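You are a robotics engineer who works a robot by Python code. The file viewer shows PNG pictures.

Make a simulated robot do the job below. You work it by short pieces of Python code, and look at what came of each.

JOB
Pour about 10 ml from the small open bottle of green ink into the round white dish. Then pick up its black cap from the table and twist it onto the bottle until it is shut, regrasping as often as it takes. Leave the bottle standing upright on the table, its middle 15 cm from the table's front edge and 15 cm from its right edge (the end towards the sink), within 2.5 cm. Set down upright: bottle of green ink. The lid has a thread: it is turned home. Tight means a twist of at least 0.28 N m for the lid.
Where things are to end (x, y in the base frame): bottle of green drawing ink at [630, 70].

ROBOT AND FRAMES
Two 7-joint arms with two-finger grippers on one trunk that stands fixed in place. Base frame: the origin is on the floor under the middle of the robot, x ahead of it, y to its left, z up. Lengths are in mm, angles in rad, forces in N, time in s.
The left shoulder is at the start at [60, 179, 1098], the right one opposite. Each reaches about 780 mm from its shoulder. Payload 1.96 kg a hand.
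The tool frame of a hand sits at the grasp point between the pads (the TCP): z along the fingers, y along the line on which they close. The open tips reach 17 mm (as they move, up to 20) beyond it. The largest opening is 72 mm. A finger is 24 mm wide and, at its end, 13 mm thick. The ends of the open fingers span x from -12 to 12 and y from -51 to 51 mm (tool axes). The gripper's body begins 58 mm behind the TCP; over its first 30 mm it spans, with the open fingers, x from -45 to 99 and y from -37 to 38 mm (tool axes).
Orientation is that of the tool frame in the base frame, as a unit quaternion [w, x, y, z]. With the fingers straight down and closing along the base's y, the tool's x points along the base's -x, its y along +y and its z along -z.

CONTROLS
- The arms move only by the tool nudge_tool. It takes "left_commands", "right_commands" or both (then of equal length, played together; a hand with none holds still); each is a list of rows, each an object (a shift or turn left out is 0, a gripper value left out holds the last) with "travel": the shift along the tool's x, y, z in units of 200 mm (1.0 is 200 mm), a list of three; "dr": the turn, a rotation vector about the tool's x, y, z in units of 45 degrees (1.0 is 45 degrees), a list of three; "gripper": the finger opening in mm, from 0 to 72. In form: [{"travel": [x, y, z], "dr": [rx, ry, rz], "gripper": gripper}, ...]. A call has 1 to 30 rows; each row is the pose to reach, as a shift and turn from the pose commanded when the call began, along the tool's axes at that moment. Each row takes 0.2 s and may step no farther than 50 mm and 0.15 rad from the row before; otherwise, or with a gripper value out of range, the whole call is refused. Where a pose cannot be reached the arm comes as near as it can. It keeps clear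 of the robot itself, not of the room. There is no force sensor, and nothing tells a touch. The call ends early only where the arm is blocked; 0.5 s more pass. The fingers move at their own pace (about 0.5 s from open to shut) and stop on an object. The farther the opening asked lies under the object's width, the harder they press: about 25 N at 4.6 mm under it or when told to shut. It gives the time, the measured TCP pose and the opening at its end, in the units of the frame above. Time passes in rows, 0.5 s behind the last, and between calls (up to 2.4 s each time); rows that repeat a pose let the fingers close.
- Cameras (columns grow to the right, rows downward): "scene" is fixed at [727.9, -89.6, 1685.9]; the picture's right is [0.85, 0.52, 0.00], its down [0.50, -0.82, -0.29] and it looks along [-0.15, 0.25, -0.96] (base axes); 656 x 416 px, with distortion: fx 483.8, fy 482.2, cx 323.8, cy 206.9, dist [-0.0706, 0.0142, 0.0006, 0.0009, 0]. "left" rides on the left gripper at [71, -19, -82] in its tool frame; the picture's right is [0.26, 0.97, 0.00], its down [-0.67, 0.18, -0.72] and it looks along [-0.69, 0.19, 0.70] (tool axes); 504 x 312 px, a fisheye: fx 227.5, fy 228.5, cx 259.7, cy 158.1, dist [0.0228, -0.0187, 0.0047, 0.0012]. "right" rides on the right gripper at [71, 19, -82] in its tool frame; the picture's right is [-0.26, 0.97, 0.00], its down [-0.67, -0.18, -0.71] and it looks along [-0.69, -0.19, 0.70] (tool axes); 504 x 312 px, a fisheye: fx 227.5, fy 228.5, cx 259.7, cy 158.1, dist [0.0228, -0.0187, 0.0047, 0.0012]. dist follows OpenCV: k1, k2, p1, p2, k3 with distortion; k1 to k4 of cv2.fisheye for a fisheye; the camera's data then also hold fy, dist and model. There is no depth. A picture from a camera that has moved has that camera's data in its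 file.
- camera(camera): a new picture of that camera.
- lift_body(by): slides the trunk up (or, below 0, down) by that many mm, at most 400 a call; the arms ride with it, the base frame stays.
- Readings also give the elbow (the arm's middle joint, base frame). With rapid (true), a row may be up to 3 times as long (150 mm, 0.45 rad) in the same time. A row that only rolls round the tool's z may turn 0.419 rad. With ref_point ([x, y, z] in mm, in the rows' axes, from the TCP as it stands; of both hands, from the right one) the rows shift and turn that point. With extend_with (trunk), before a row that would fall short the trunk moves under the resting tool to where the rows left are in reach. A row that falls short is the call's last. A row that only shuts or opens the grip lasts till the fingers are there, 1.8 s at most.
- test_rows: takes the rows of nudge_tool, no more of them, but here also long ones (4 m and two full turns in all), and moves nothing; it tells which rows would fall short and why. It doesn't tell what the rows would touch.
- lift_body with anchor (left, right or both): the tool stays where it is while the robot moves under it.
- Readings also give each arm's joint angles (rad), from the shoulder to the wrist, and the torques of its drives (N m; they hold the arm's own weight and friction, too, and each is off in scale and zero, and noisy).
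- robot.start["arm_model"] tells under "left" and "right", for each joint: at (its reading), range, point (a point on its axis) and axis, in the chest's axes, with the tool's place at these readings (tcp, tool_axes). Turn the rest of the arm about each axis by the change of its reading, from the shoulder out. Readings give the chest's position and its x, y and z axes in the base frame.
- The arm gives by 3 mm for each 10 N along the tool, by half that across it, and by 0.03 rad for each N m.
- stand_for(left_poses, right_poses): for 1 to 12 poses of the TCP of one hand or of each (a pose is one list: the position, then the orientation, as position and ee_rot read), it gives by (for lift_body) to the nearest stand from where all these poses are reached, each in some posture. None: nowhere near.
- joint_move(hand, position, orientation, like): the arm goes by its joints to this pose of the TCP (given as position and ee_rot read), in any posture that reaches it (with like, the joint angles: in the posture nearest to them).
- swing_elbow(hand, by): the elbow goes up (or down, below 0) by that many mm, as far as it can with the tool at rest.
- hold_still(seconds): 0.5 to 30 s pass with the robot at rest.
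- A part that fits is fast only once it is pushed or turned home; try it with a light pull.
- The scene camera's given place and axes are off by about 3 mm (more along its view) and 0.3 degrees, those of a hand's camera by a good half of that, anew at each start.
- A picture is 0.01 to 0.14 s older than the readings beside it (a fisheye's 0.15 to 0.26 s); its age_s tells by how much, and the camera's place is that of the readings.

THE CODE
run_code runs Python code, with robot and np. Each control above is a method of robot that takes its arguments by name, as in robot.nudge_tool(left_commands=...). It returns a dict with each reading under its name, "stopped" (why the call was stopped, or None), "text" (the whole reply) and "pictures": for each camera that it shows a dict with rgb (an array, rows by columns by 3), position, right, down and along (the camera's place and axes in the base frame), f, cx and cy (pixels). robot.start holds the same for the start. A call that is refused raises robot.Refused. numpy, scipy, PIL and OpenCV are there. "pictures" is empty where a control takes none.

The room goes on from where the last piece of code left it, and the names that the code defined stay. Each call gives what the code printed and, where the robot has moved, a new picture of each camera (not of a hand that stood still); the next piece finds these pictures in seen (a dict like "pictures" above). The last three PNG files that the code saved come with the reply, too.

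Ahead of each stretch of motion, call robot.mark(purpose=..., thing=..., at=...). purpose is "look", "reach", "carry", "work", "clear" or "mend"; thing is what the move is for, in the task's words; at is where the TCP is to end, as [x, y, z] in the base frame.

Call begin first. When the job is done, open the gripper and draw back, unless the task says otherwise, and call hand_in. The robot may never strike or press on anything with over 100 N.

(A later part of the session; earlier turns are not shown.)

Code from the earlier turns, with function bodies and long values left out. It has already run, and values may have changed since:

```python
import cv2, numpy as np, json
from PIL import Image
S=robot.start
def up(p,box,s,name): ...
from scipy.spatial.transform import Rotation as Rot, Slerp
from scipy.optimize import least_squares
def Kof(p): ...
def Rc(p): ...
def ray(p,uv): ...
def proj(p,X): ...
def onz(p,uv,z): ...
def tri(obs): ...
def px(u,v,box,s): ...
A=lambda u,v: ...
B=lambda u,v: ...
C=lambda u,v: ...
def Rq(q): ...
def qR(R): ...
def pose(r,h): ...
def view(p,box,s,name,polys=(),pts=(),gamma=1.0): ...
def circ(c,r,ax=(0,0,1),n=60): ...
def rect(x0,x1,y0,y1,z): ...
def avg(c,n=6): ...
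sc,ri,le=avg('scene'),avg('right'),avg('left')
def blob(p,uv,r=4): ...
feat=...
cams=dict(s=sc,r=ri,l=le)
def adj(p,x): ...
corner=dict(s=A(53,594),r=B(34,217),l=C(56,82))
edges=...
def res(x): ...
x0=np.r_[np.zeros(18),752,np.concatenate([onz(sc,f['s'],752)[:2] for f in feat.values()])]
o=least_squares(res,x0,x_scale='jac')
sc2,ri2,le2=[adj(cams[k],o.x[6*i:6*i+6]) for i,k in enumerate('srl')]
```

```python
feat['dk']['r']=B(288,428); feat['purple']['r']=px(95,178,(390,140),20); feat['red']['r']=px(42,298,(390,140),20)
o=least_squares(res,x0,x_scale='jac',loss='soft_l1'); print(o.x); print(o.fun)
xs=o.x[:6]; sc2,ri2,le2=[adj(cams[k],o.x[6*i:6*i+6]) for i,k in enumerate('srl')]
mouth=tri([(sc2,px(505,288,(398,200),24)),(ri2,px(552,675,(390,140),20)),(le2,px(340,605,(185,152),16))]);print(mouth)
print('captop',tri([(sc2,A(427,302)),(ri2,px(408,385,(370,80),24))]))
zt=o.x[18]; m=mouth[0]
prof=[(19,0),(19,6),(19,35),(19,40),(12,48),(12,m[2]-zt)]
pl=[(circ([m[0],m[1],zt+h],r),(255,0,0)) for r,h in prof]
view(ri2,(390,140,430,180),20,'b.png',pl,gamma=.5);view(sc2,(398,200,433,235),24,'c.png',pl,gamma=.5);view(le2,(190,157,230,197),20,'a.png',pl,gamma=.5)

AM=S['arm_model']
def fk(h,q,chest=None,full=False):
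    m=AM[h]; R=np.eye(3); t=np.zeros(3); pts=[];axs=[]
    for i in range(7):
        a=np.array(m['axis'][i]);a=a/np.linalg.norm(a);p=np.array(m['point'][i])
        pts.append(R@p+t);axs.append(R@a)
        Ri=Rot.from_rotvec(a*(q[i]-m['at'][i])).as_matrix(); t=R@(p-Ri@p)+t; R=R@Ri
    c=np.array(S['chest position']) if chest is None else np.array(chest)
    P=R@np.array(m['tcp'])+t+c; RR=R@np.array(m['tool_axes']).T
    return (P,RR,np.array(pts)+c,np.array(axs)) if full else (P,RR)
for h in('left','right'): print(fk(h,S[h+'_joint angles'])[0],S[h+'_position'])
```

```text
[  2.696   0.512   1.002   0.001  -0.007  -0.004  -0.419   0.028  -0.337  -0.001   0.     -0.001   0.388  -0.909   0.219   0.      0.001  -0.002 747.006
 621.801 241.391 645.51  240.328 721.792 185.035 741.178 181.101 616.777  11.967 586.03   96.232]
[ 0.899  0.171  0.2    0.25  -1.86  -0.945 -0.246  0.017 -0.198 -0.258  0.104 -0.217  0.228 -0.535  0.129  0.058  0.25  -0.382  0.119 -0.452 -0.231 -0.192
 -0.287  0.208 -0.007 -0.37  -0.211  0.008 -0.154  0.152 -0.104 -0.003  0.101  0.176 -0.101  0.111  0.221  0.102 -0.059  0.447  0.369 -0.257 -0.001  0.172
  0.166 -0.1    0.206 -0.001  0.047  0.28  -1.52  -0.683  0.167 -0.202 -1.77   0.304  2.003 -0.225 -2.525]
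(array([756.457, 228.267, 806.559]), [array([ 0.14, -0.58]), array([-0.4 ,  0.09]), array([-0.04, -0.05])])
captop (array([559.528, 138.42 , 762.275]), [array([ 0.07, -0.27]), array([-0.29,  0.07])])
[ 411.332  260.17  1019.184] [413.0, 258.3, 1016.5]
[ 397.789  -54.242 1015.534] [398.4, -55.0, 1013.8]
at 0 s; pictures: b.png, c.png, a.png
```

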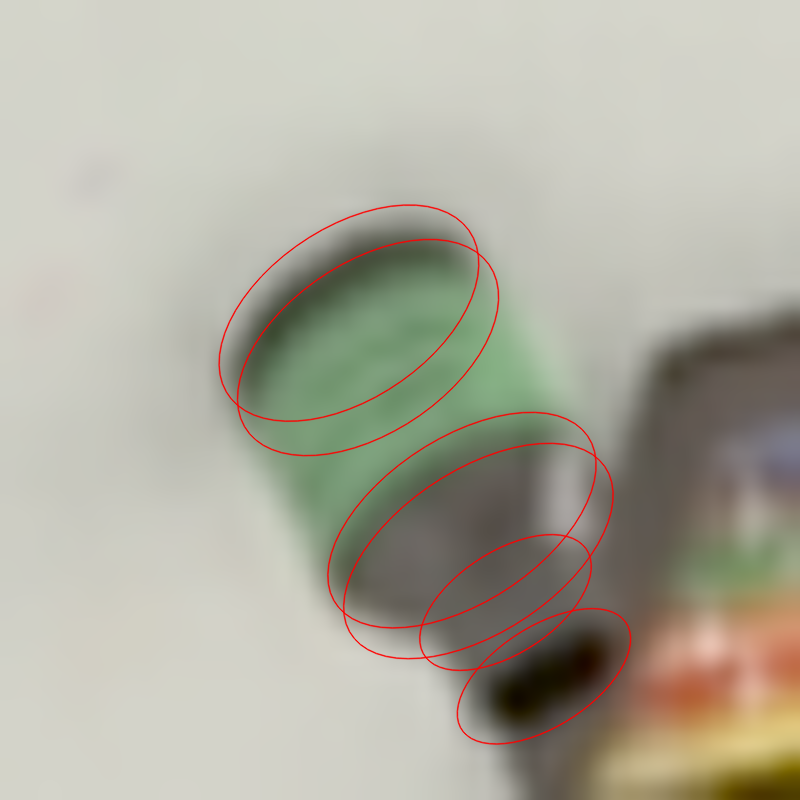

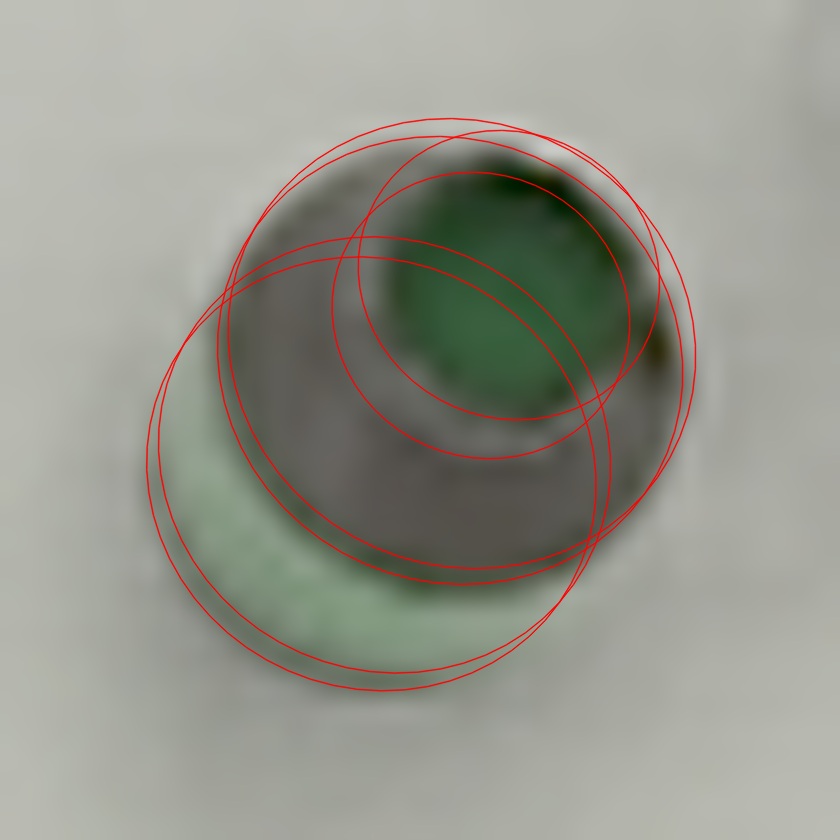

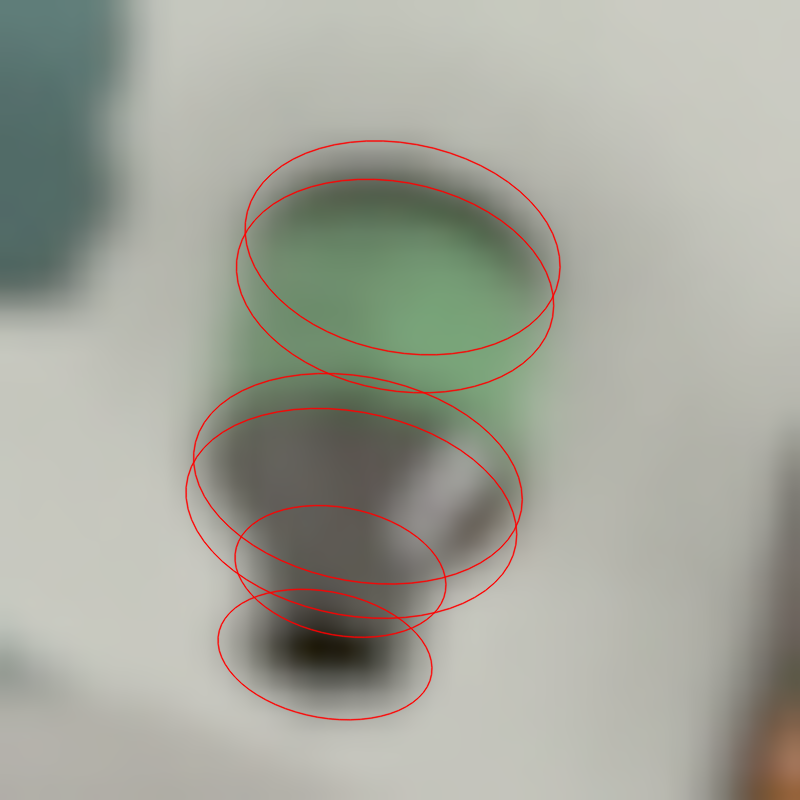

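```python
d2r=np.pi/180
def Rz(a): return Rot.from_rotvec([0,0,a*d2r]).as_matrix()
def Rax(ax,a): ax=np.array(ax,float); return Rot.from_rotvec(ax/np.linalg.norm(ax)*a*d2r).as_matrix()
def side(al,phi):  # fingers toward azimuth al, pitched down phi, camera on top
    z=np.array([np.cos(phi*d2r),0,-np.sin(phi*d2r)]); x=np.array([np.sin(phi*d2r),0,np.cos(phi*d2r)])
    return Rz(al)@np.stack([x,np.cross(z,x),z],1)
def top(al,psi):  # fingers down, leaning toward azimuth al by psi, camera on the far side from al
    return Rz(al)@Rax([0,1,0],-psi)@np.diag([-1.,1,-1])
def ik(h,P,R,q0,dz=0,w=.02):
    lo,hi=np.array(AM[h]['range']).T; ch=np.array(S['chest position'])+[0,0,dz]
    def f(q):
        p,r=fk(h,q,ch); return np.r_[(p-P),300*Rot.from_matrix(r@R.T).as_rotvec(),w*(q-q0)]
    o=least_squares(f,np.clip(q0,lo+1e-3,hi-1e-3),bounds=(lo,hi),max_nfev=80); return o.x,np.linalg.norm(o.fun[:6])
ql=np.array(S['left_joint angles']);qr=np.array(S['right_joint angles'])
for dz in(0,-50,-100):
    print('dz',dz)
    q,e=ik('left',np.array([752,227,780]),side(10,16),np.array([0,1.3,0,.8,0.2,-.4,2.8]),dz); print(' pick',q,round(e,1))
    for psi in(0,8,12,16,20,25):
        q,e=ik('right',np.array([560,138,771]),top(32,psi),np.array([-.55,1.3,0,.8,0,.9,0]),dz); print(' cap',psi,q,round(e,1))
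# dark box geometry from the scene picture
for h,box,s,nm in(('left',(180,0,310,100),8,'a.png'),('right',(0,100,190,260),6,'b.png')):
    p,R=pose(S,h); T=lambda X:np.array(X)@R.T+p
    view(sc2,box,s,nm,[(T(rect(-20,20,-36,36,-58)),(255,0,0)),(T(rect(-45,-25,-16,16,-70)),(255,128,0)),(T(rect(-45,-25,-16,16,-100)),(0,0,255)),(T(rect(-12,12,-51,51,17)),(255,0,255)),(T(circ([0,0,-90],35)),(0,255,0))],[(T([[71,-19 if h=='left' else 19,-82],[0,0,0],[0,0,-118],[0,0,-188]]),(255,255,0))],gamma=.6)
```

```text
dz 0
 pick [ 0.061  1.744  0.087  0.574  0.255 -0.488  2.861] 0.0
 cap 0 [-0.563  1.471  0.     0.643  0.     0.96   0.005] 28.7
 cap 8 [-0.563  1.548  0.001  0.502 -0.001  0.954  0.006] 0.0
 cap 12 [-0.564  1.439  0.     0.722 -0.002  0.773  0.006] 0.0
 cap 16 [-0.564  1.372 -0.     0.865 -0.002  0.626  0.007] 0.0
 cap 20 [-0.565  1.325 -0.001  0.977 -0.001  0.492  0.007] 0.0
 cap 25 [-0.566  1.283 -0.003  1.09  -0.     0.334  0.007] 0.0
dz -50
 pick [ 0.085  1.503  0.111  0.876  0.237 -0.55   2.859] 0.0
 cap 0 [-0.563  1.308  0.     0.797  0.     0.96   0.005] 30.5
 cap 8 [-0.563  1.359  0.001  0.694 -0.002  0.95   0.006] 0.0
 cap 12 [-0.563  1.281  0.001  0.854 -0.002  0.799  0.006] 0.0
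 cap 16 [-0.564  1.224 -0.     0.977 -0.002  0.663  0.007] 0.0
 cap 20 [-0.564  1.179 -0.001  1.08  -0.002  0.535  0.007] 0.0
 cap 25 [-0.565  1.138 -0.002  1.188 -0.001  0.381  0.008] 0.0
dz -100
 pick [ 0.081  1.325  0.089  1.045  0.263 -0.541  2.864] 0.0
 cap 0 [-0.563  1.157  0.     0.928  0.     0.96   0.005] 37.1
 cap 8 [-0.564  1.2   -0.001  0.833  0.     0.96   0.005] 4.4
 cap 12 [-0.563  1.156  0.001  0.92  -0.002  0.858  0.006] 0.0
 cap 16 [-0.564  1.1    0.     1.037 -0.002  0.727  0.007] 0.0
 cap 20 [-0.564  1.055 -0.     1.137 -0.002  0.601  0.007] 0.0
 cap 25 [-0.565  1.011 -0.002  1.245 -0.002  0.45   0.008] 0.0
at 0 s; pictures: a.png, b.png
```

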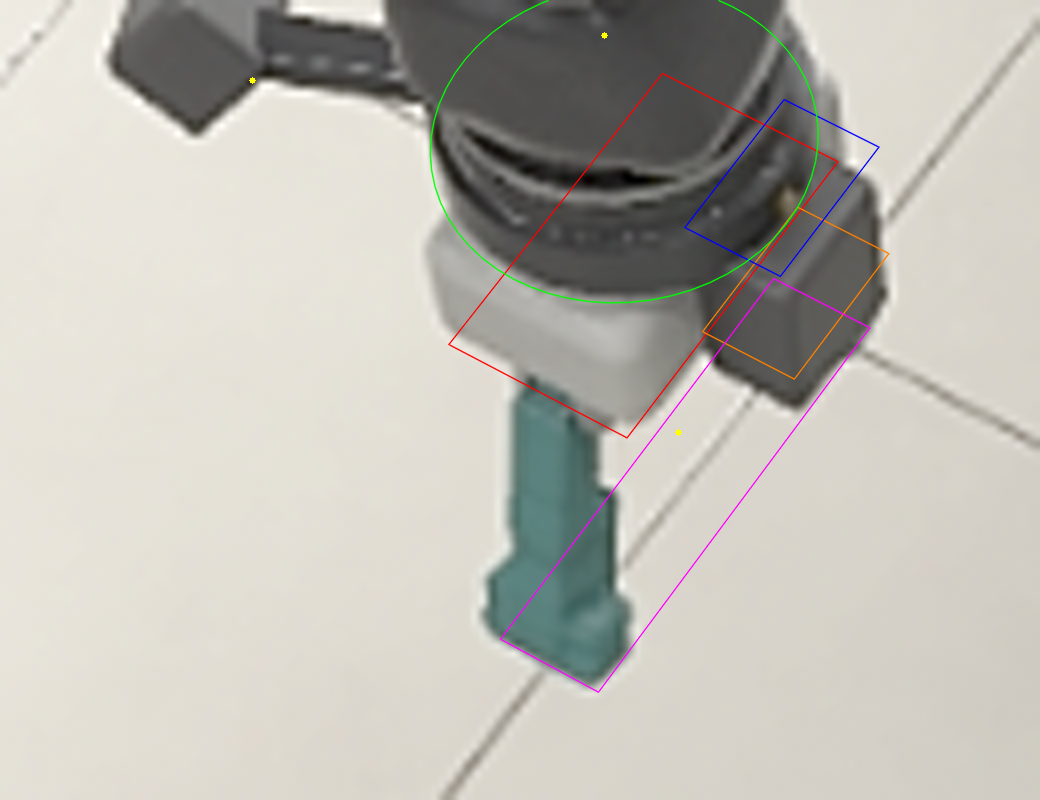

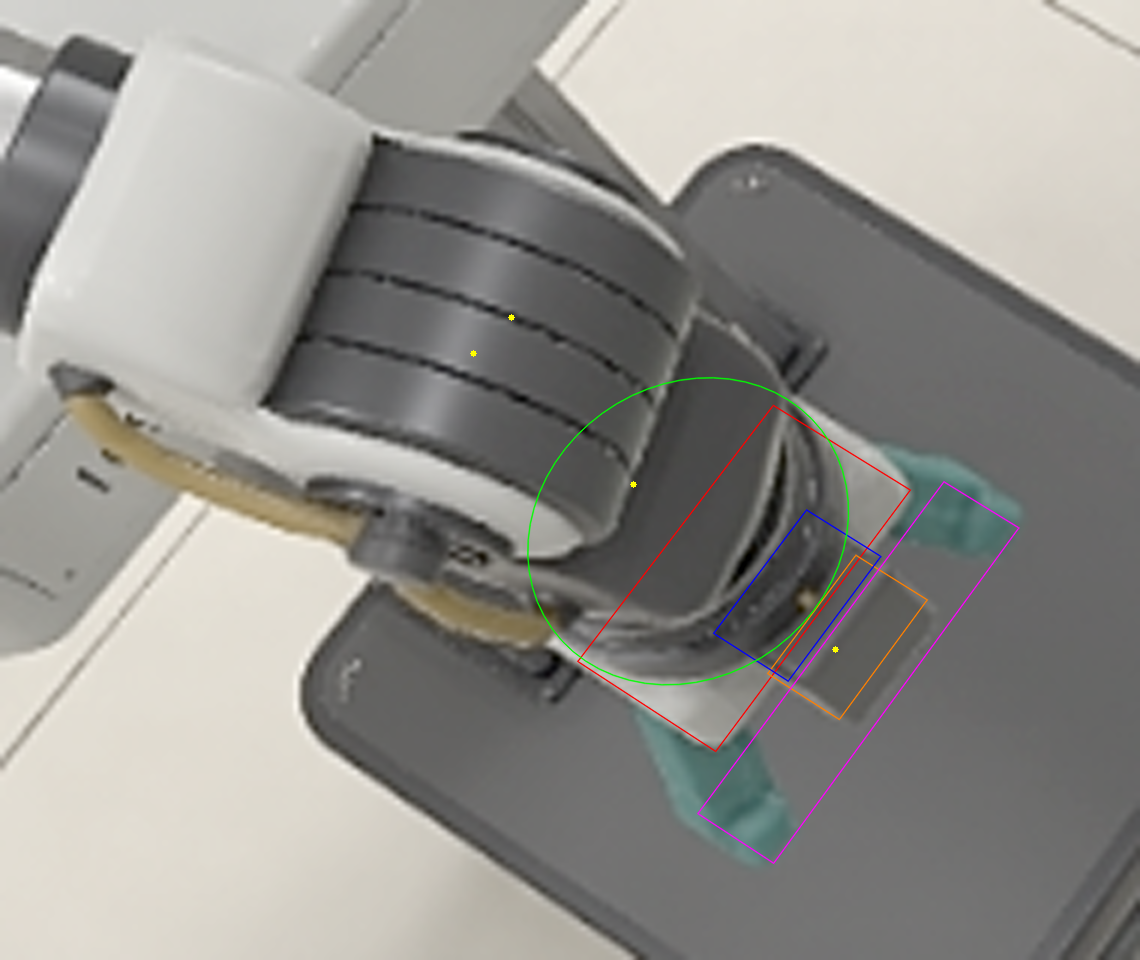

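```python
cur={h:pose(S,h) for h in('left','right')}
last=S
def mkrows(h,poses,grips=None,base=None):
    p0,R0=base or cur[h]; rows=[]
    for i,(p,R) in enumerate(poses):
        r={'travel':(R0.T@(np.array(p)-p0)/200).tolist(),'dr':(Rot.from_matrix(R0.T@R).as_rotvec()/(np.pi/4)).tolist()}
        if grips is not None and grips[i] is not None: r['gripper']=float(grips[i])
        rows.append(r)
    return rows
def test(L=None,R=None):
    kw={}
    if L: kw['left_commands']=mkrows('left',L)
    if R: kw['right_commands']=mkrows('right',R)
    try: return robot.test_rows(**kw)['text']
    except robot.Refused as e: return 'REFUSED '+str(e)
def lerp(a,b,t): return (np.array(a[0])*(1-t)+np.array(b[0])*t, a[1]@Rot.from_rotvec(t*Rot.from_matrix(a[1].T@b[1]).as_rotvec()).as_matrix())
def Lp(t,al=10,phi=18):  # pitch up and roll the camera over the right side
    return side(al*t,90+(phi-90)*t)@Rax([0,0,1],180*(1-t))
print(Lp(0))
pl0=cur['left'][0]
Lpath=[(pl0+(np.array([680,215,810])-pl0)*t,Lp(t)) for t in(.25,.5,.75,1)]
print(test(Lpath+[([752,227,779],side(10,18))]))
for phi in(15,20):
  for al in(-50,):
    for ral in(-50-90,-50+90,-50+180):
        Rl=side(al,phi); c=np.array([520,0,779.]); hz=Rz(al)@[1,0,0]
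        L=Lpath+[(c-4*hz+[0,0,60],Rl),(c-4*hz,Rl),(c-4*hz,Rl),(c-4*hz,Rl)]
        Rr=top(ral,0); 
        R=[cur['right']]*5+[([440,-130,900],top(ral*.6,0)),(c-60*hz*-1+[0,0,70],Rr),(c+[0,0,40],Rr)]
        print(phi,al,ral,test(L,R))
```

```text
[[-1. -0.  0.]
 [-0.  1.  0.]
 [-0. -0. -1.]]
every row is in reach
15 -50 -140 left hand would fall short: row 5, 6, 7, 8 (row 5: the arm would meet the other arm; short by 198.0 mm and 3.962 rad; another posture of the arm reaches the last pose; with extend_with the robot looks for a place from which the rows are in reach)
15 -50 40 left hand would fall short: row 5, 6, 7, 8 (row 5: the arm would meet the other arm; short by 198.0 mm and 3.962 rad; another posture of the arm reaches the last pose; with extend_with the robot looks for a place from which the rows are in reach)
15 -50 130 left hand would fall short: row 5, 6, 7, 8 (row 5: the arm would meet the other arm; short by 198.0 mm and 3.962 rad; another posture of the arm reaches the last pose; with extend_with the robot looks for a place from which the rows are in reach)
20 -50 -140 left hand would fall short: row 5, 6, 7, 8 (row 5: the arm would meet the other arm; short by 197.0 mm and 3.944 rad; another posture of the arm reaches the last pose; with extend_with the robot looks for a place from which the rows are in reach)
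right hand would fall short: row 6 (row 6: the arm would meet the other arm; short by 114.0 mm and 1.169 rad; another posture of the arm reaches the last pose; with extend_with the robot looks for a place from which the rows are in reach)
20 -50 40 left hand would fall short: row 5, 6, 7, 8 (row 5: the arm would meet the other arm; short by 197.0 mm and 3.944 rad; another posture of the arm reaches the last pose; with extend_with the robot looks for a place from which the rows are in reach)
20 -50 130 left hand would fall short: row 5, 6, 7, 8 (row 5: the arm would meet the other arm; short by 197.0 mm and 3.944 rad; another posture of the arm reaches the last pose; with extend_with the robot looks for a place from which the rows are in reach)
at 0 s; pictures: scene
```

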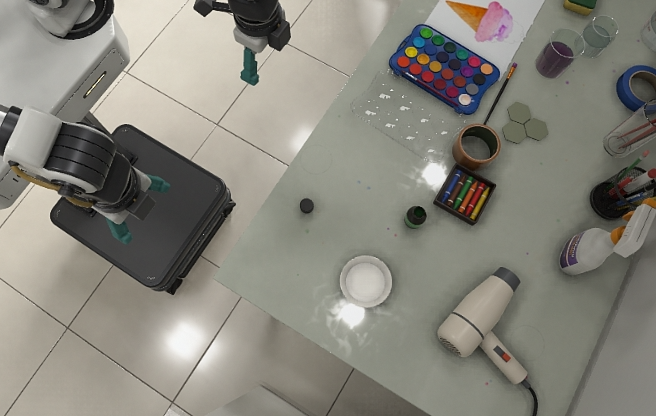

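```python
def mkrows(h,poses,grips=None,base=None):
    p0,R0=base or cur[h]; rows=[]; prev=np.zeros(3)
    for i,(p,R) in enumerate(poses):
        v=Rot.from_matrix(R0.T@R).as_rotvec(); n=np.linalg.norm(v)
        if n>1e-6:
            v2=v*(1-2*np.pi/n)
            if np.linalg.norm(v2-prev)<np.linalg.norm(v-prev): v=v2
        prev=v
        r={'travel':(R0.T@(np.array(p)-p0)/200).tolist(),'dr':(v/(np.pi/4)).tolist()}
        if grips is not None and grips[i] is not None: r['gripper']=float(grips[i])
        rows.append(r)
    return rows
for phi in(15,20):
  for al in(-40,):
    for ral in(al-90,al,al+90,al+150):
        Rl=side(al,phi); c=np.array([520,20,779.]); hz=Rz(al)@[1,0,0]
        L=Lpath+[(c-4*hz+[0,0,60],Rl),(c-4*hz,Rl),(c-4*hz,Rl),(c-4*hz,Rl)]
        Rr=top(ral,0); 
        R=[([420,-160,950],top(0,0))]*5+[([470,-130,880],top(ral*.6,0)),(c+70*hz+[0,0,70],Rr),(c+[0,0,40],Rr)]
        print(phi,al,ral,test(L,R))
```

```text
15 -40 -130 every row is in reach
15 -40 -40 every row is in reach
15 -40 50 every row is in reach
15 -40 110 every row is in reach
20 -40 -130 every row is in reach
20 -40 -40 every row is in reach
20 -40 50 every row is in reach
20 -40 110 every row is in reach
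at 0 s; pictures: scene
```

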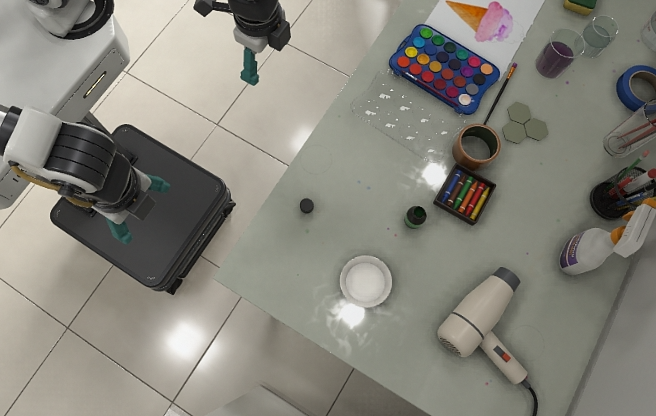

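```python
def ang(Ra,Rb): return np.linalg.norm(Rot.from_matrix(Ra.T@Rb).as_rotvec())
def sample(fs,dmax=40,amax=.135,nmin=3,ramp=.25):
    """fs: list of functions t->(p,R), played together; returns lists of poses, eased at both ends"""
    tt=np.linspace(0,1,201); cost=np.zeros(200)
    for f in fs:
        ps=[f(t) for t in tt]
        cost=np.maximum(cost,[max(np.linalg.norm(b[0]-a[0])/dmax,ang(a[1],b[1])/amax) for a,b in zip(ps,ps[1:])])
    s=np.r_[0,np.cumsum(cost+1e-9)]
    for n in range(nmin,60):
        k=np.arange(n)+.5; w=np.minimum(1,np.minimum(k+.3,n-k+.3)/max(1,min(2.5,ramp*n+.5)))
        if s[-1]/w.sum()<=1: break
    ts=np.interp(np.cumsum(w)/w.sum()*s[-1],s,tt)
    return [[f(t) for t in ts] for f in fs]
log=[]
def go(L=None,R=None,gl=None,gr=None,show=True,**kw):
    global last
    if L: kw['left_commands']=mkrows('left',L,gl)
    if R: kw['right_commands']=mkrows('right',R,gr)
    r=robot.nudge_tool(**kw); last=r; log.append(r)
    for h,X in(('left',L),('right',R)):
        if X:
            m=pose(r,h); cur[h]=(np.array(X[-1][0],float),X[-1][1]) if r['stopped'] is None else m
            if show: print(h,'at',m[0],'err',m[0]-X[-1][0],Rot.from_matrix(m[1]@X[-1][1].T).as_rotvec()/d2r,'grip',r[h+'_grip_width'],'\n q',r[h+'_joint angles'],'tq',r[h+'_joint torques'])
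    if show or r['stopped']: print('t',r['time'],'stopped',r['stopped'],'chest',r['chest position'])
    return r
def bez(P,t):
    P=[np.array(p,float) for p in P]
    while len(P)>1: P=[a*(1-t)+b*t for a,b in zip(P,P[1:])]
    return P[0]
bot=np.array([756.,228.]); zt=748.
AL,PH=10,19
hz=Rz(AL)@[1,0,0]
pre=np.r_[bot,zt+52]-72*hz
f=lambda t:(bez([pl0,pl0+[90,-10,-40],pre-70*hz+[0,0,60],pre],t),Lp(t,AL,PH))
Lr,=sample([f],amax=.14); print(len(Lr),pre); print(test(Lr))
robot.mark(purpose='reach',thing='bottle of green ink',at=pre.tolist())
r=go(L=Lr,gl=[None]*(len(Lr)-8)+[58]*8)
```

```text
27 [685.094 215.497 800.   ]
every row is in reach
left at [682.7 215.8 802.3] err [-2.394  0.303  2.3  ] [ 0.249  0.134 -0.095] grip 58.0 
 q [0.625, 1.637, 0.888, 1.325, -0.068, -0.815, 2.19] tq [-0.53, -13.03, 6.83, -2.14, -0.57, -0.69, -0.07]
t 6.5 stopped None chest [1.3, 0.2, 1096.3]
at 7 s; pictures: scene, left
```

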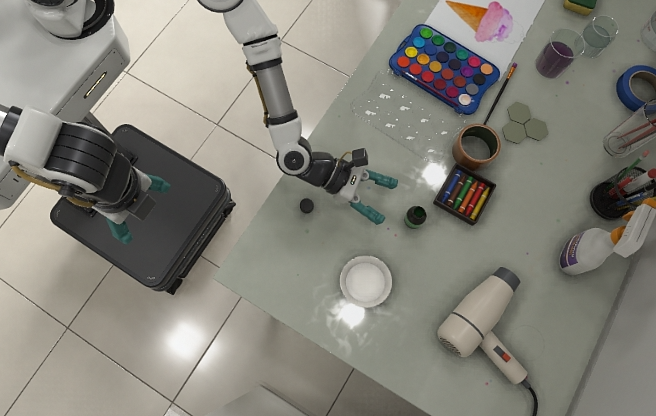

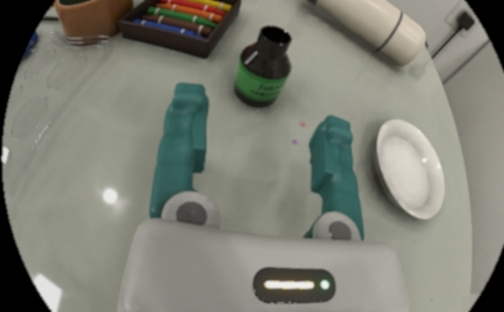

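```python
l1=avg('left');s1=avg('scene');r1=avg('right')
view(l1,(215,15,315,115),9,'a.png',gamma=.55)
view(l1,(350,105,470,230),8,'b.png',gamma=1.5)
view(r1,(330,60,490,220),6,'c.png',gamma=.7)
print(l1['position'])
f2={k:dict(v) for k,v in feat.items()}
f2['red']['m']=blob(l1,(303,124),4); f2['purple']['m']=blob(l1,(295,142),4)
for n in('red','purple'):
    print(n,f2[n],tri([(l1,f2[n]['m']),(ri,f2[n]['r'])]),tri([(l1,f2[n]['m']),(sc2,f2[n]['s'])]))
```

```text
[627.1 225.  897.5]
red {'s': (np.float64(395.1896595388032), np.float64(234.7193405658893)), 'r': (391.625, 154.425), 'm': (np.float64(302.4360073913802), np.float64(124.07175351013824))} (array([745.344, 181.599, 748.358]), [array([-2.29,  2.92]), array([-0.14,  1.31])]) (array([742.275, 180.627, 754.994]), [array([1.32, 2.1 ]), array([ 0.93, -0.43])])
purple {'s': (np.float64(387.6896881314502), np.float64(228.2602166707089)), 'r': (394.275, 148.425), 'm': (np.float64(294.13052668373604), np.float64(141.5552083719633))} (array([726.092, 185.598, 747.803]), [array([-2.52,  2.79]), array([-0.24,  1.26])]) (array([723.181, 184.491, 754.741]), [array([1.33, 2.3 ]), array([ 0.96, -0.38])])
at 7 s; pictures: a.png, b.png, c.png
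```

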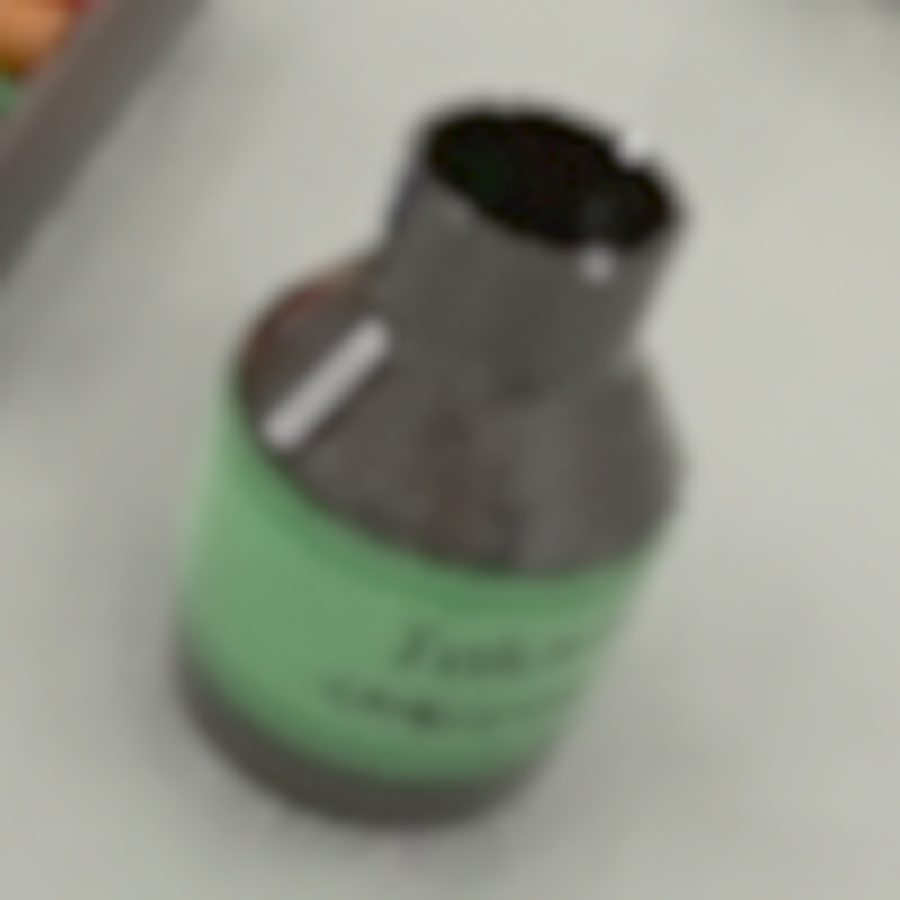

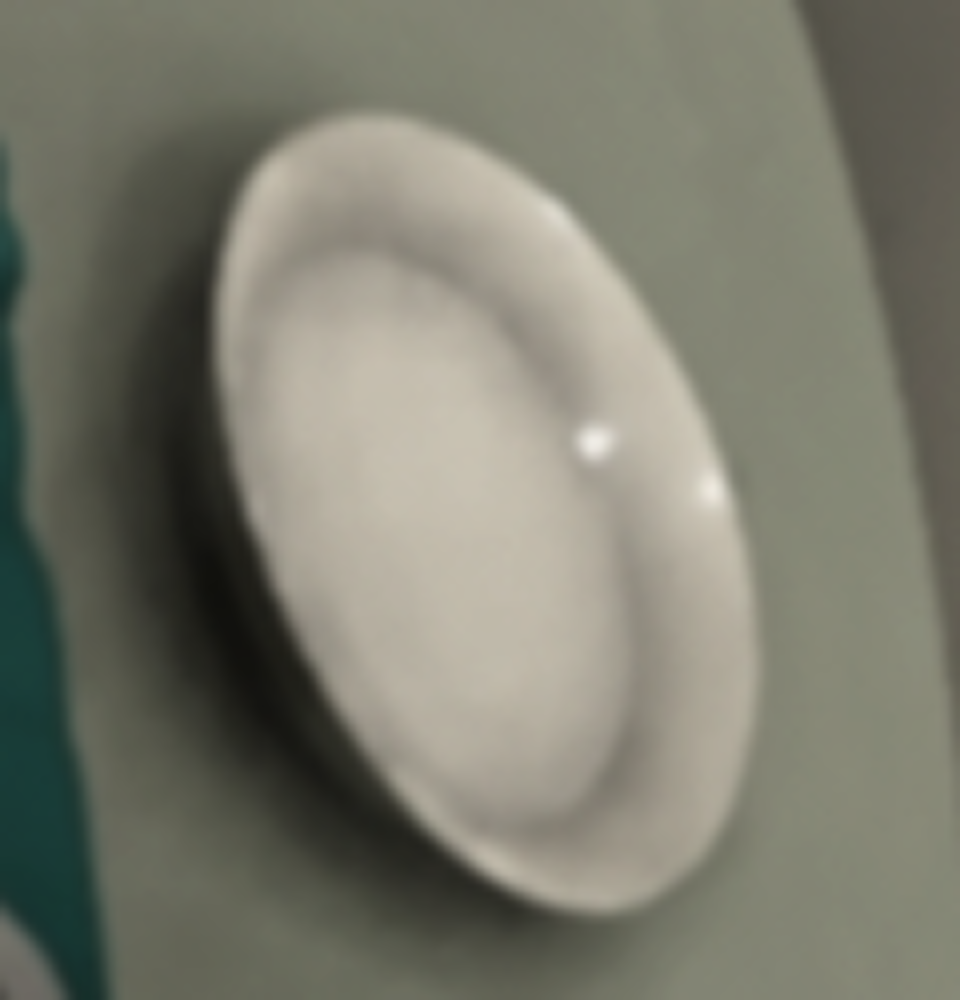

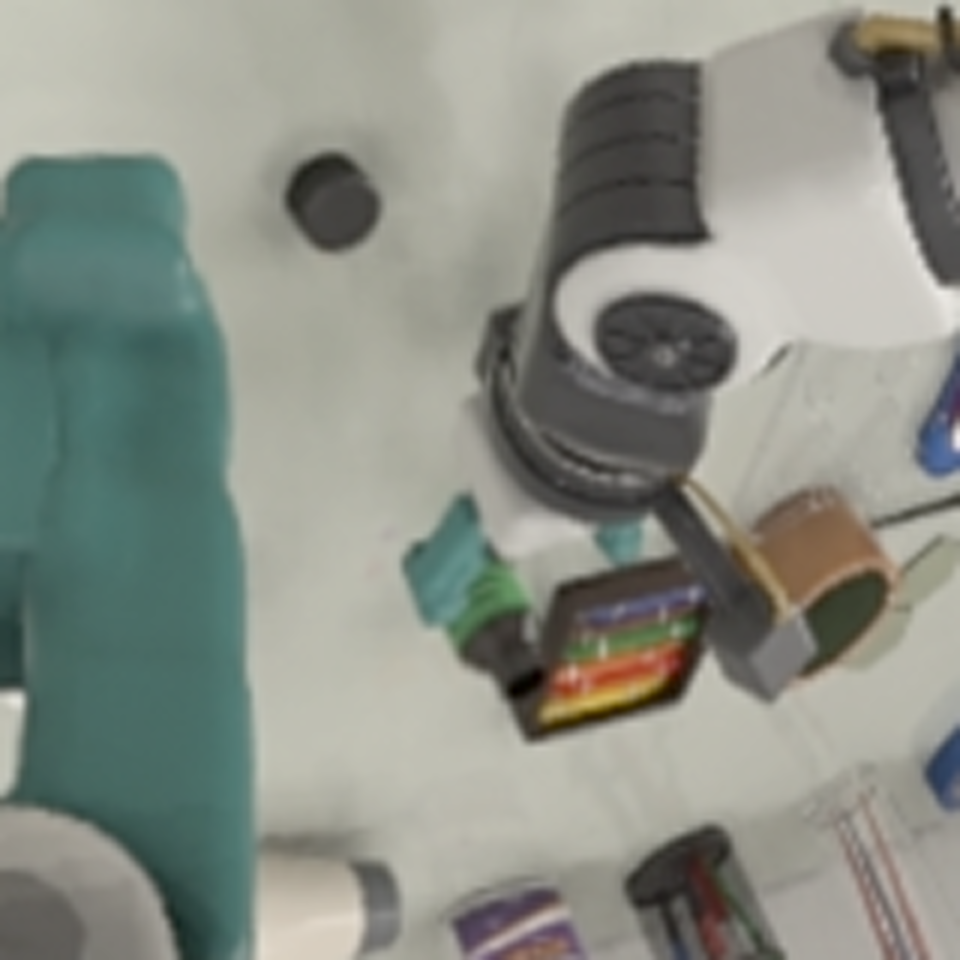

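```python
from scipy.ndimage import map_coordinates, gaussian_filter
def cdist(p,X,uvs):
    """signed px distance of uvs to the projected polyline X"""
    c=proj(p,X); a=c[:-1]; d=c[1:]-a; L2=(d**2).sum(1)+1e-12; uvs=np.array(uvs,float)
    w=uvs[:,None,:]-a[None]; t=np.clip((w*d).sum(2)/L2,0,1); e=w-t[...,None]*d; n=(e**2).sum(2); j=n.argmin(1); i=np.arange(len(uvs))
    return np.sqrt(n[i,j])*np.sign(d[j,0]*w[i,j,1]-d[j,1]*w[i,j,0])
def sil(p,c,prof,ax=(0,0,1)):
    """two silhouette lines of a cylinder: prof=(r,h0,h1)"""
    ax=np.array(ax,float); c=np.array(c,float); r,h0,h1=prof; v=np.array(p['position'])-c; v-=ax*(v@ax); D=np.linalg.norm(v); u=v/D; w=np.cross(ax,u); a=np.arccos(r/D)
    return [c+r*(np.cos(a)*u+s*np.sin(a)*w)+np.outer(np.linspace(h0,h1,12),ax) for s in(-1,1)]
Q=lambda pts,box,s:np.array([px(u,v,box,s) for u,v in pts])
b9=lambda pts:Q(pts,(215,15),9); d8=lambda pts:Q(pts,(350,105),8)
obsB=dict(base=b9([(168,665),(200,735),(260,792),(330,826),(400,835),(470,820),(520,782)]),
 lab0=b9([(190,635),(230,700),(290,748),(360,775),(430,785),(500,768)]),
 lab1=b9([(238,400),(275,462),(340,515),(420,555),(520,575),(600,565),(660,530)]),
 min=b9([(428,155),(450,192),(500,222),(560,243),(630,248),(668,220)]),
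 mout=b9([(420,122),(470,98),(550,102),(660,170),(688,210)]))
obsD=dict(rim=d8([(212,330),(232,200),(290,130),(380,110),(480,148),(570,215),(665,345),(740,520),(762,660),(740,800),(680,885),(600,916),(500,885),(400,795),(310,660),(245,510)]),
 flo=d8([(275,275),(350,245),(430,262),(500,315),(560,400),(610,510),(635,640),(622,750),(580,808),(520,826)]))
s12=lambda pts:Q(pts,(330,245),12)
obsDs=dict(rim=s12([(118,420),(160,275),(430,120),(660,225),(746,440),(660,655),(440,750),(160,595)]),flo=s12([(190,440),(250,285),(425,212),(600,290),(660,450),(590,615),(430,683),(250,610)]))
Rtl={'le':pose(S,'left')[1],'l1':pose(r,'left')[1]}
def adjm(p,Rt,mnt,noise): return adj(p,np.r_[Rt@mnt[:3]+noise[:3],Rt@mnt[3:]+noise[3:]])
names=list(feat)
def unpack(x):
    return dict(s=adj(sc,x[0:6]),r=adj(ri,x[6:12]),l=adjm(le,Rtl['le'],x[12:18],x[18:24]),m=adjm(l1,Rtl['l1'],x[12:18],x[24:30]))
def res2(x):
    cs=unpack(x); zt=x[30]; bx,by,rb,h0,h1,H,ri_,ro=x[31:39]; dx,dy,rr,hr,rf,hf=x[39:45]; r=[]
    r+=list(x[:3]/[3,3,5])+list(x[3:6]/.005)+list(x[6:9]/2.2)+list(x[9:12]/.004)+list(x[12:15]/1.7)+list(x[15:18]/.003)
    for i in(18,24): r+=list(x[i:i+3]/1.5)+list(x[i+3:i+6]/.003)
    for j,n in enumerate(names):
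        X=np.r_[x[45+2*j:47+2*j],zt]
        for k,uv in f2[n].items(): r+=list((proj(cs[k],X)[0]-uv)/.3)
    for k in corner: r+=list((proj(cs[k],[480,-80,zt])[0]-corner[k])/.8)
    for k,uv,a in edges: r.append((onz(cs[k],uv,zt)[a]-[480,-80][a])/3)
    for n,(rad,h) in dict(base=(rb,0),lab0=(rb,h0),lab1=(rb,h1),min=(ri_,H),mout=(ro,H)).items(): r+=list(cdist(cs['m'],circ([bx,by,zt+h],rad,n=90),obsB[n])/.5)
    for k,uv in(('s',px(505,288,(398,200),24)),('r',px(552,675,(390,140),20)),('l',px(340,605,(185,152),16))): r+=list((proj(cs[k],[bx,by,zt+H])[0]-uv)/.4)
    for k,ob in(('m',obsD),('s',obsDs)):
        r+=list(cdist(cs[k],circ([dx,dy,zt+hr],rr,n=120),ob['rim'])/.6)+list(cdist(cs[k],circ([dx,dy,zt+hf],rf,n=120),ob['flo'])/.8)
    return np.array(r)
x0=np.r_[o.x[:12],np.zeros(18),749,756,228,19,5,36,59,10,11,732,68,50,17,37,3,o.x[19:]]
o2=least_squares(res2,x0,x_scale='jac',loss='soft_l1'); sd=np.sqrt(np.diag(np.linalg.inv(o2.jac.T@o2.jac)))
print(o2.x[:30].reshape(5,6)); print(o2.x[30:45]);print(sd[30:45]); print(o2.fun)
cs=unpack(o2.x); x=o2.x
pl=[(circ([x[31],x[32],x[30]+h],rad),(255,0,0)) for rad,h in[(x[33],0),(x[33],x[34]),(x[33],x[35]),(x[37],x[36]),(x[38],x[36]),(x[38],47)]]
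view(cs['m'],(215,15,315,115),9,'a.png',pl,gamma=.55)
view(cs['m'],(350,105,470,230),8,'b.png',[(circ([x[39],x[40],x[30]+x[42]],x[41]),(255,0,0)),(circ([x[39],x[40],x[30]+x[44]],x[43]),(255,0,0))],gamma=1.5)
p,R=pose(r,'left'); T=lambda X:np.array(X)@R.T+p
view(l1,(130,60,390,260),4,'c.png',[(T(rect(-12,12,s*29,s*42,z)),c) for s in(-1,1) for z,c in((18,(255,0,0)),(0,(255,255,0)))],gamma=.7)
```

```text
[[ 2.546  0.604  3.099  0.001 -0.007 -0.003]
 [ 0.143 -0.232  1.236  0.    -0.001 -0.001]
 [-2.004 -0.344 -2.156  0.     0.     0.   ]
 [-0.52  -0.904  0.543 -0.     0.001 -0.002]
 [-1.102 -0.745 -2.253 -0.002  0.     0.   ]]
[751.    757.165 227.014  18.458   7.721  34.471  59.025   9.181  10.357 735.832  67.58   50.419  17.74   37.936   5.554]
[2.766 1.789 1.376 0.462 0.449 0.509 0.671 0.271 0.353 1.542 1.05  0.352 0.913 0.425 1.104]
[ 0.849  0.201  0.62   0.218 -1.486 -0.653  0.065 -0.106  0.562  0.114 -0.368 -0.213 -1.179 -0.203 -1.268  0.009  0.042  0.075 -0.347 -0.603  0.362 -0.112
  0.184 -0.803 -0.735 -0.497 -1.502 -0.695  0.042  0.084  0.08  -0.083 -0.07  -0.206 -0.101  0.125 -0.08  -0.012 -0.085 -0.015  0.071  0.109 -0.434 -0.226
  0.428 -0.084  0.213 -0.226 -0.434 -0.09   0.504 -0.132  0.205 -0.249 -0.179  0.249  0.326 -0.002  0.053  0.193  0.163 -0.164  0.018 -0.101 -0.402  0.215
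 -1.756 -0.899  0.157 -0.07  -1.203  0.347  1.478  0.111 -1.705  0.838 -0.482 -0.363  0.19  -0.001 -0.655 -1.618 -0.059 -0.333  0.041  0.005  0.505 -0.233
  0.742 -0.354 -0.895 -0.32   0.351  0.743  1.53   0.317  0.229 -0.791 -0.81   0.098  0.226  0.008 -0.339  0.003 -1.026  0.908  1.011  0.28  -1.86   0.822
 -0.524  0.275  0.635  0.648 -0.042 -0.055 -0.486  0.258 -0.326  0.218  0.646  0.473 -0.055  0.269  0.034 -0.371 -0.369  0.277  0.033 -0.122  0.625  0.49
 -0.484 -0.702 -0.364  0.502  0.286 -0.8   -0.441 -0.563  0.003 -0.332 -0.461 -0.619 -0.338  0.16  -0.055 -0.084 -0.211  0.075 -0.114 -0.139  0.309  0.836]
at 7 s; pictures: a.png, b.png, c.png
```

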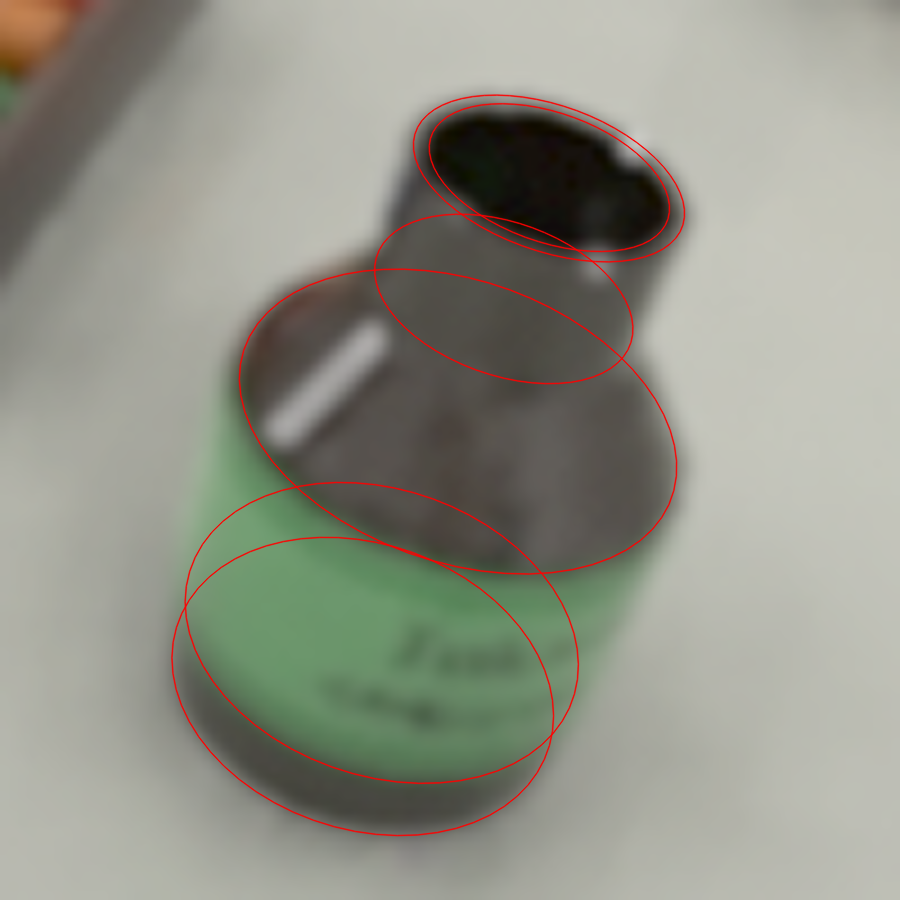

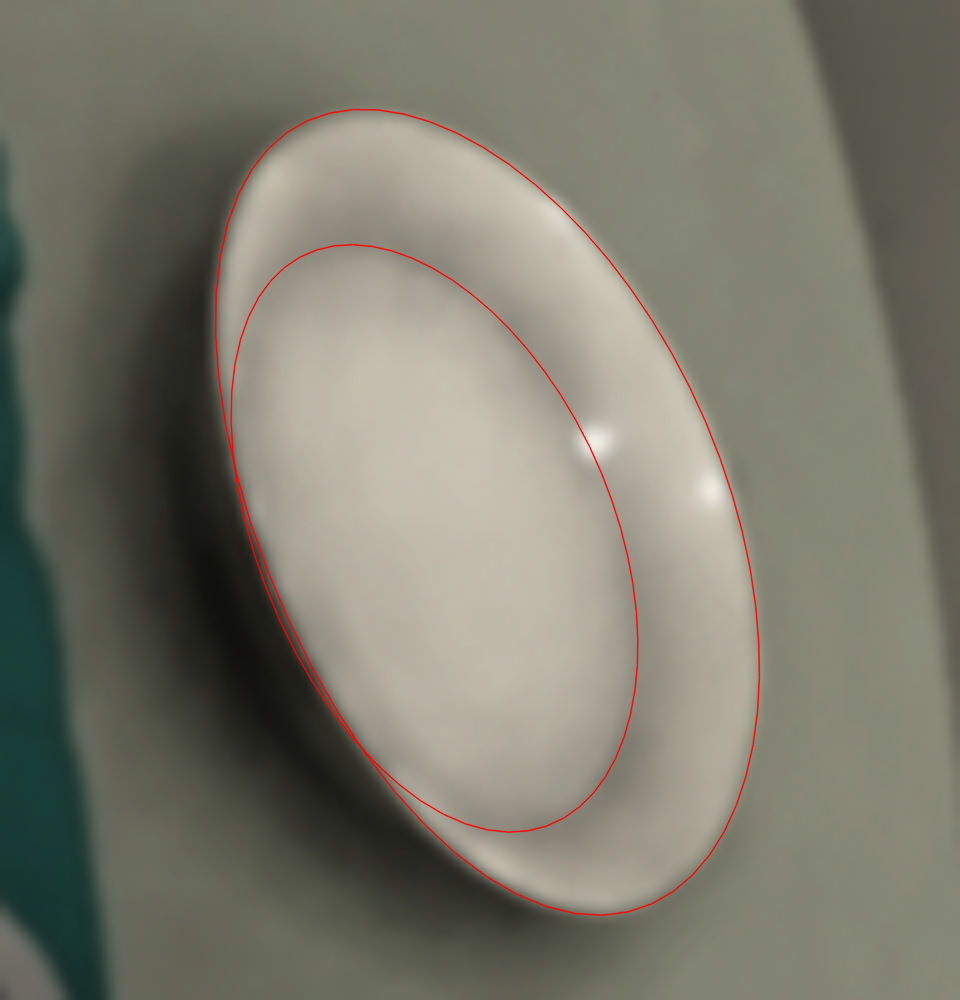

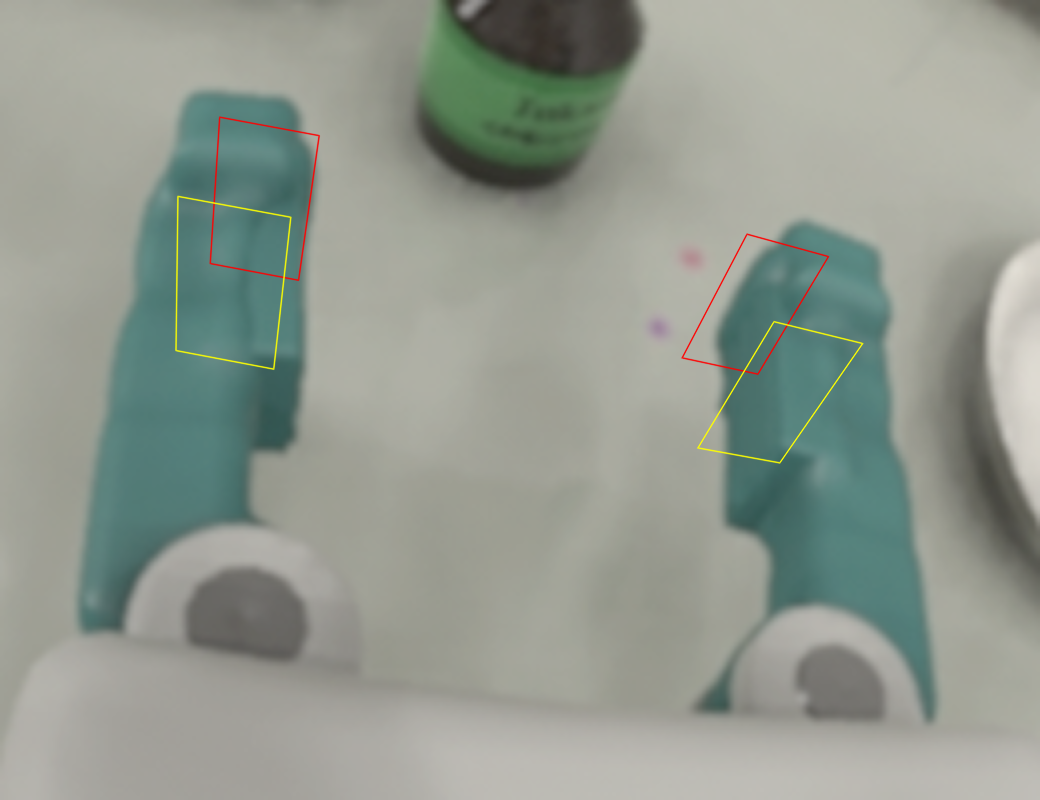

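```python
bot=np.array([757.2,227.0]); zt=751.
Rg=side(AL,PH)
g=np.r_[bot,zt+31.5]-6.6*hz+[1.8,0,0]
p0=cur['left'][0]
Lr,=sample([lambda t:(bez([p0,p0+[30,5,-14],g],t),Rg)],dmax=18); print(len(Lr),test(Lr))
robot.mark(purpose='reach',thing='bottle of green ink',at=g.tolist())
r2=go(L=Lr,gl=[54]*len(Lr))
l2=avg('left')
view(l2,(170,20,370,220),5,'a.png',gamma=.6)
```

```text
6 every row is in reach
left at [751.8 225.7 782.8] err [-0.7   -0.154  0.3  ] [-0.07   0.106 -0.041] grip 53.8 
 q [0.354, 1.82, 0.927, 0.677, -0.07, -0.489, 2.22] tq [-0.35, -15.65, 4.11, -3.04, -0.32, -0.84, -0.13]
t 8.2 stopped None chest [1.5, 0.1, 1096.3]
at 8 s; pictures: scene, left, a.png
```

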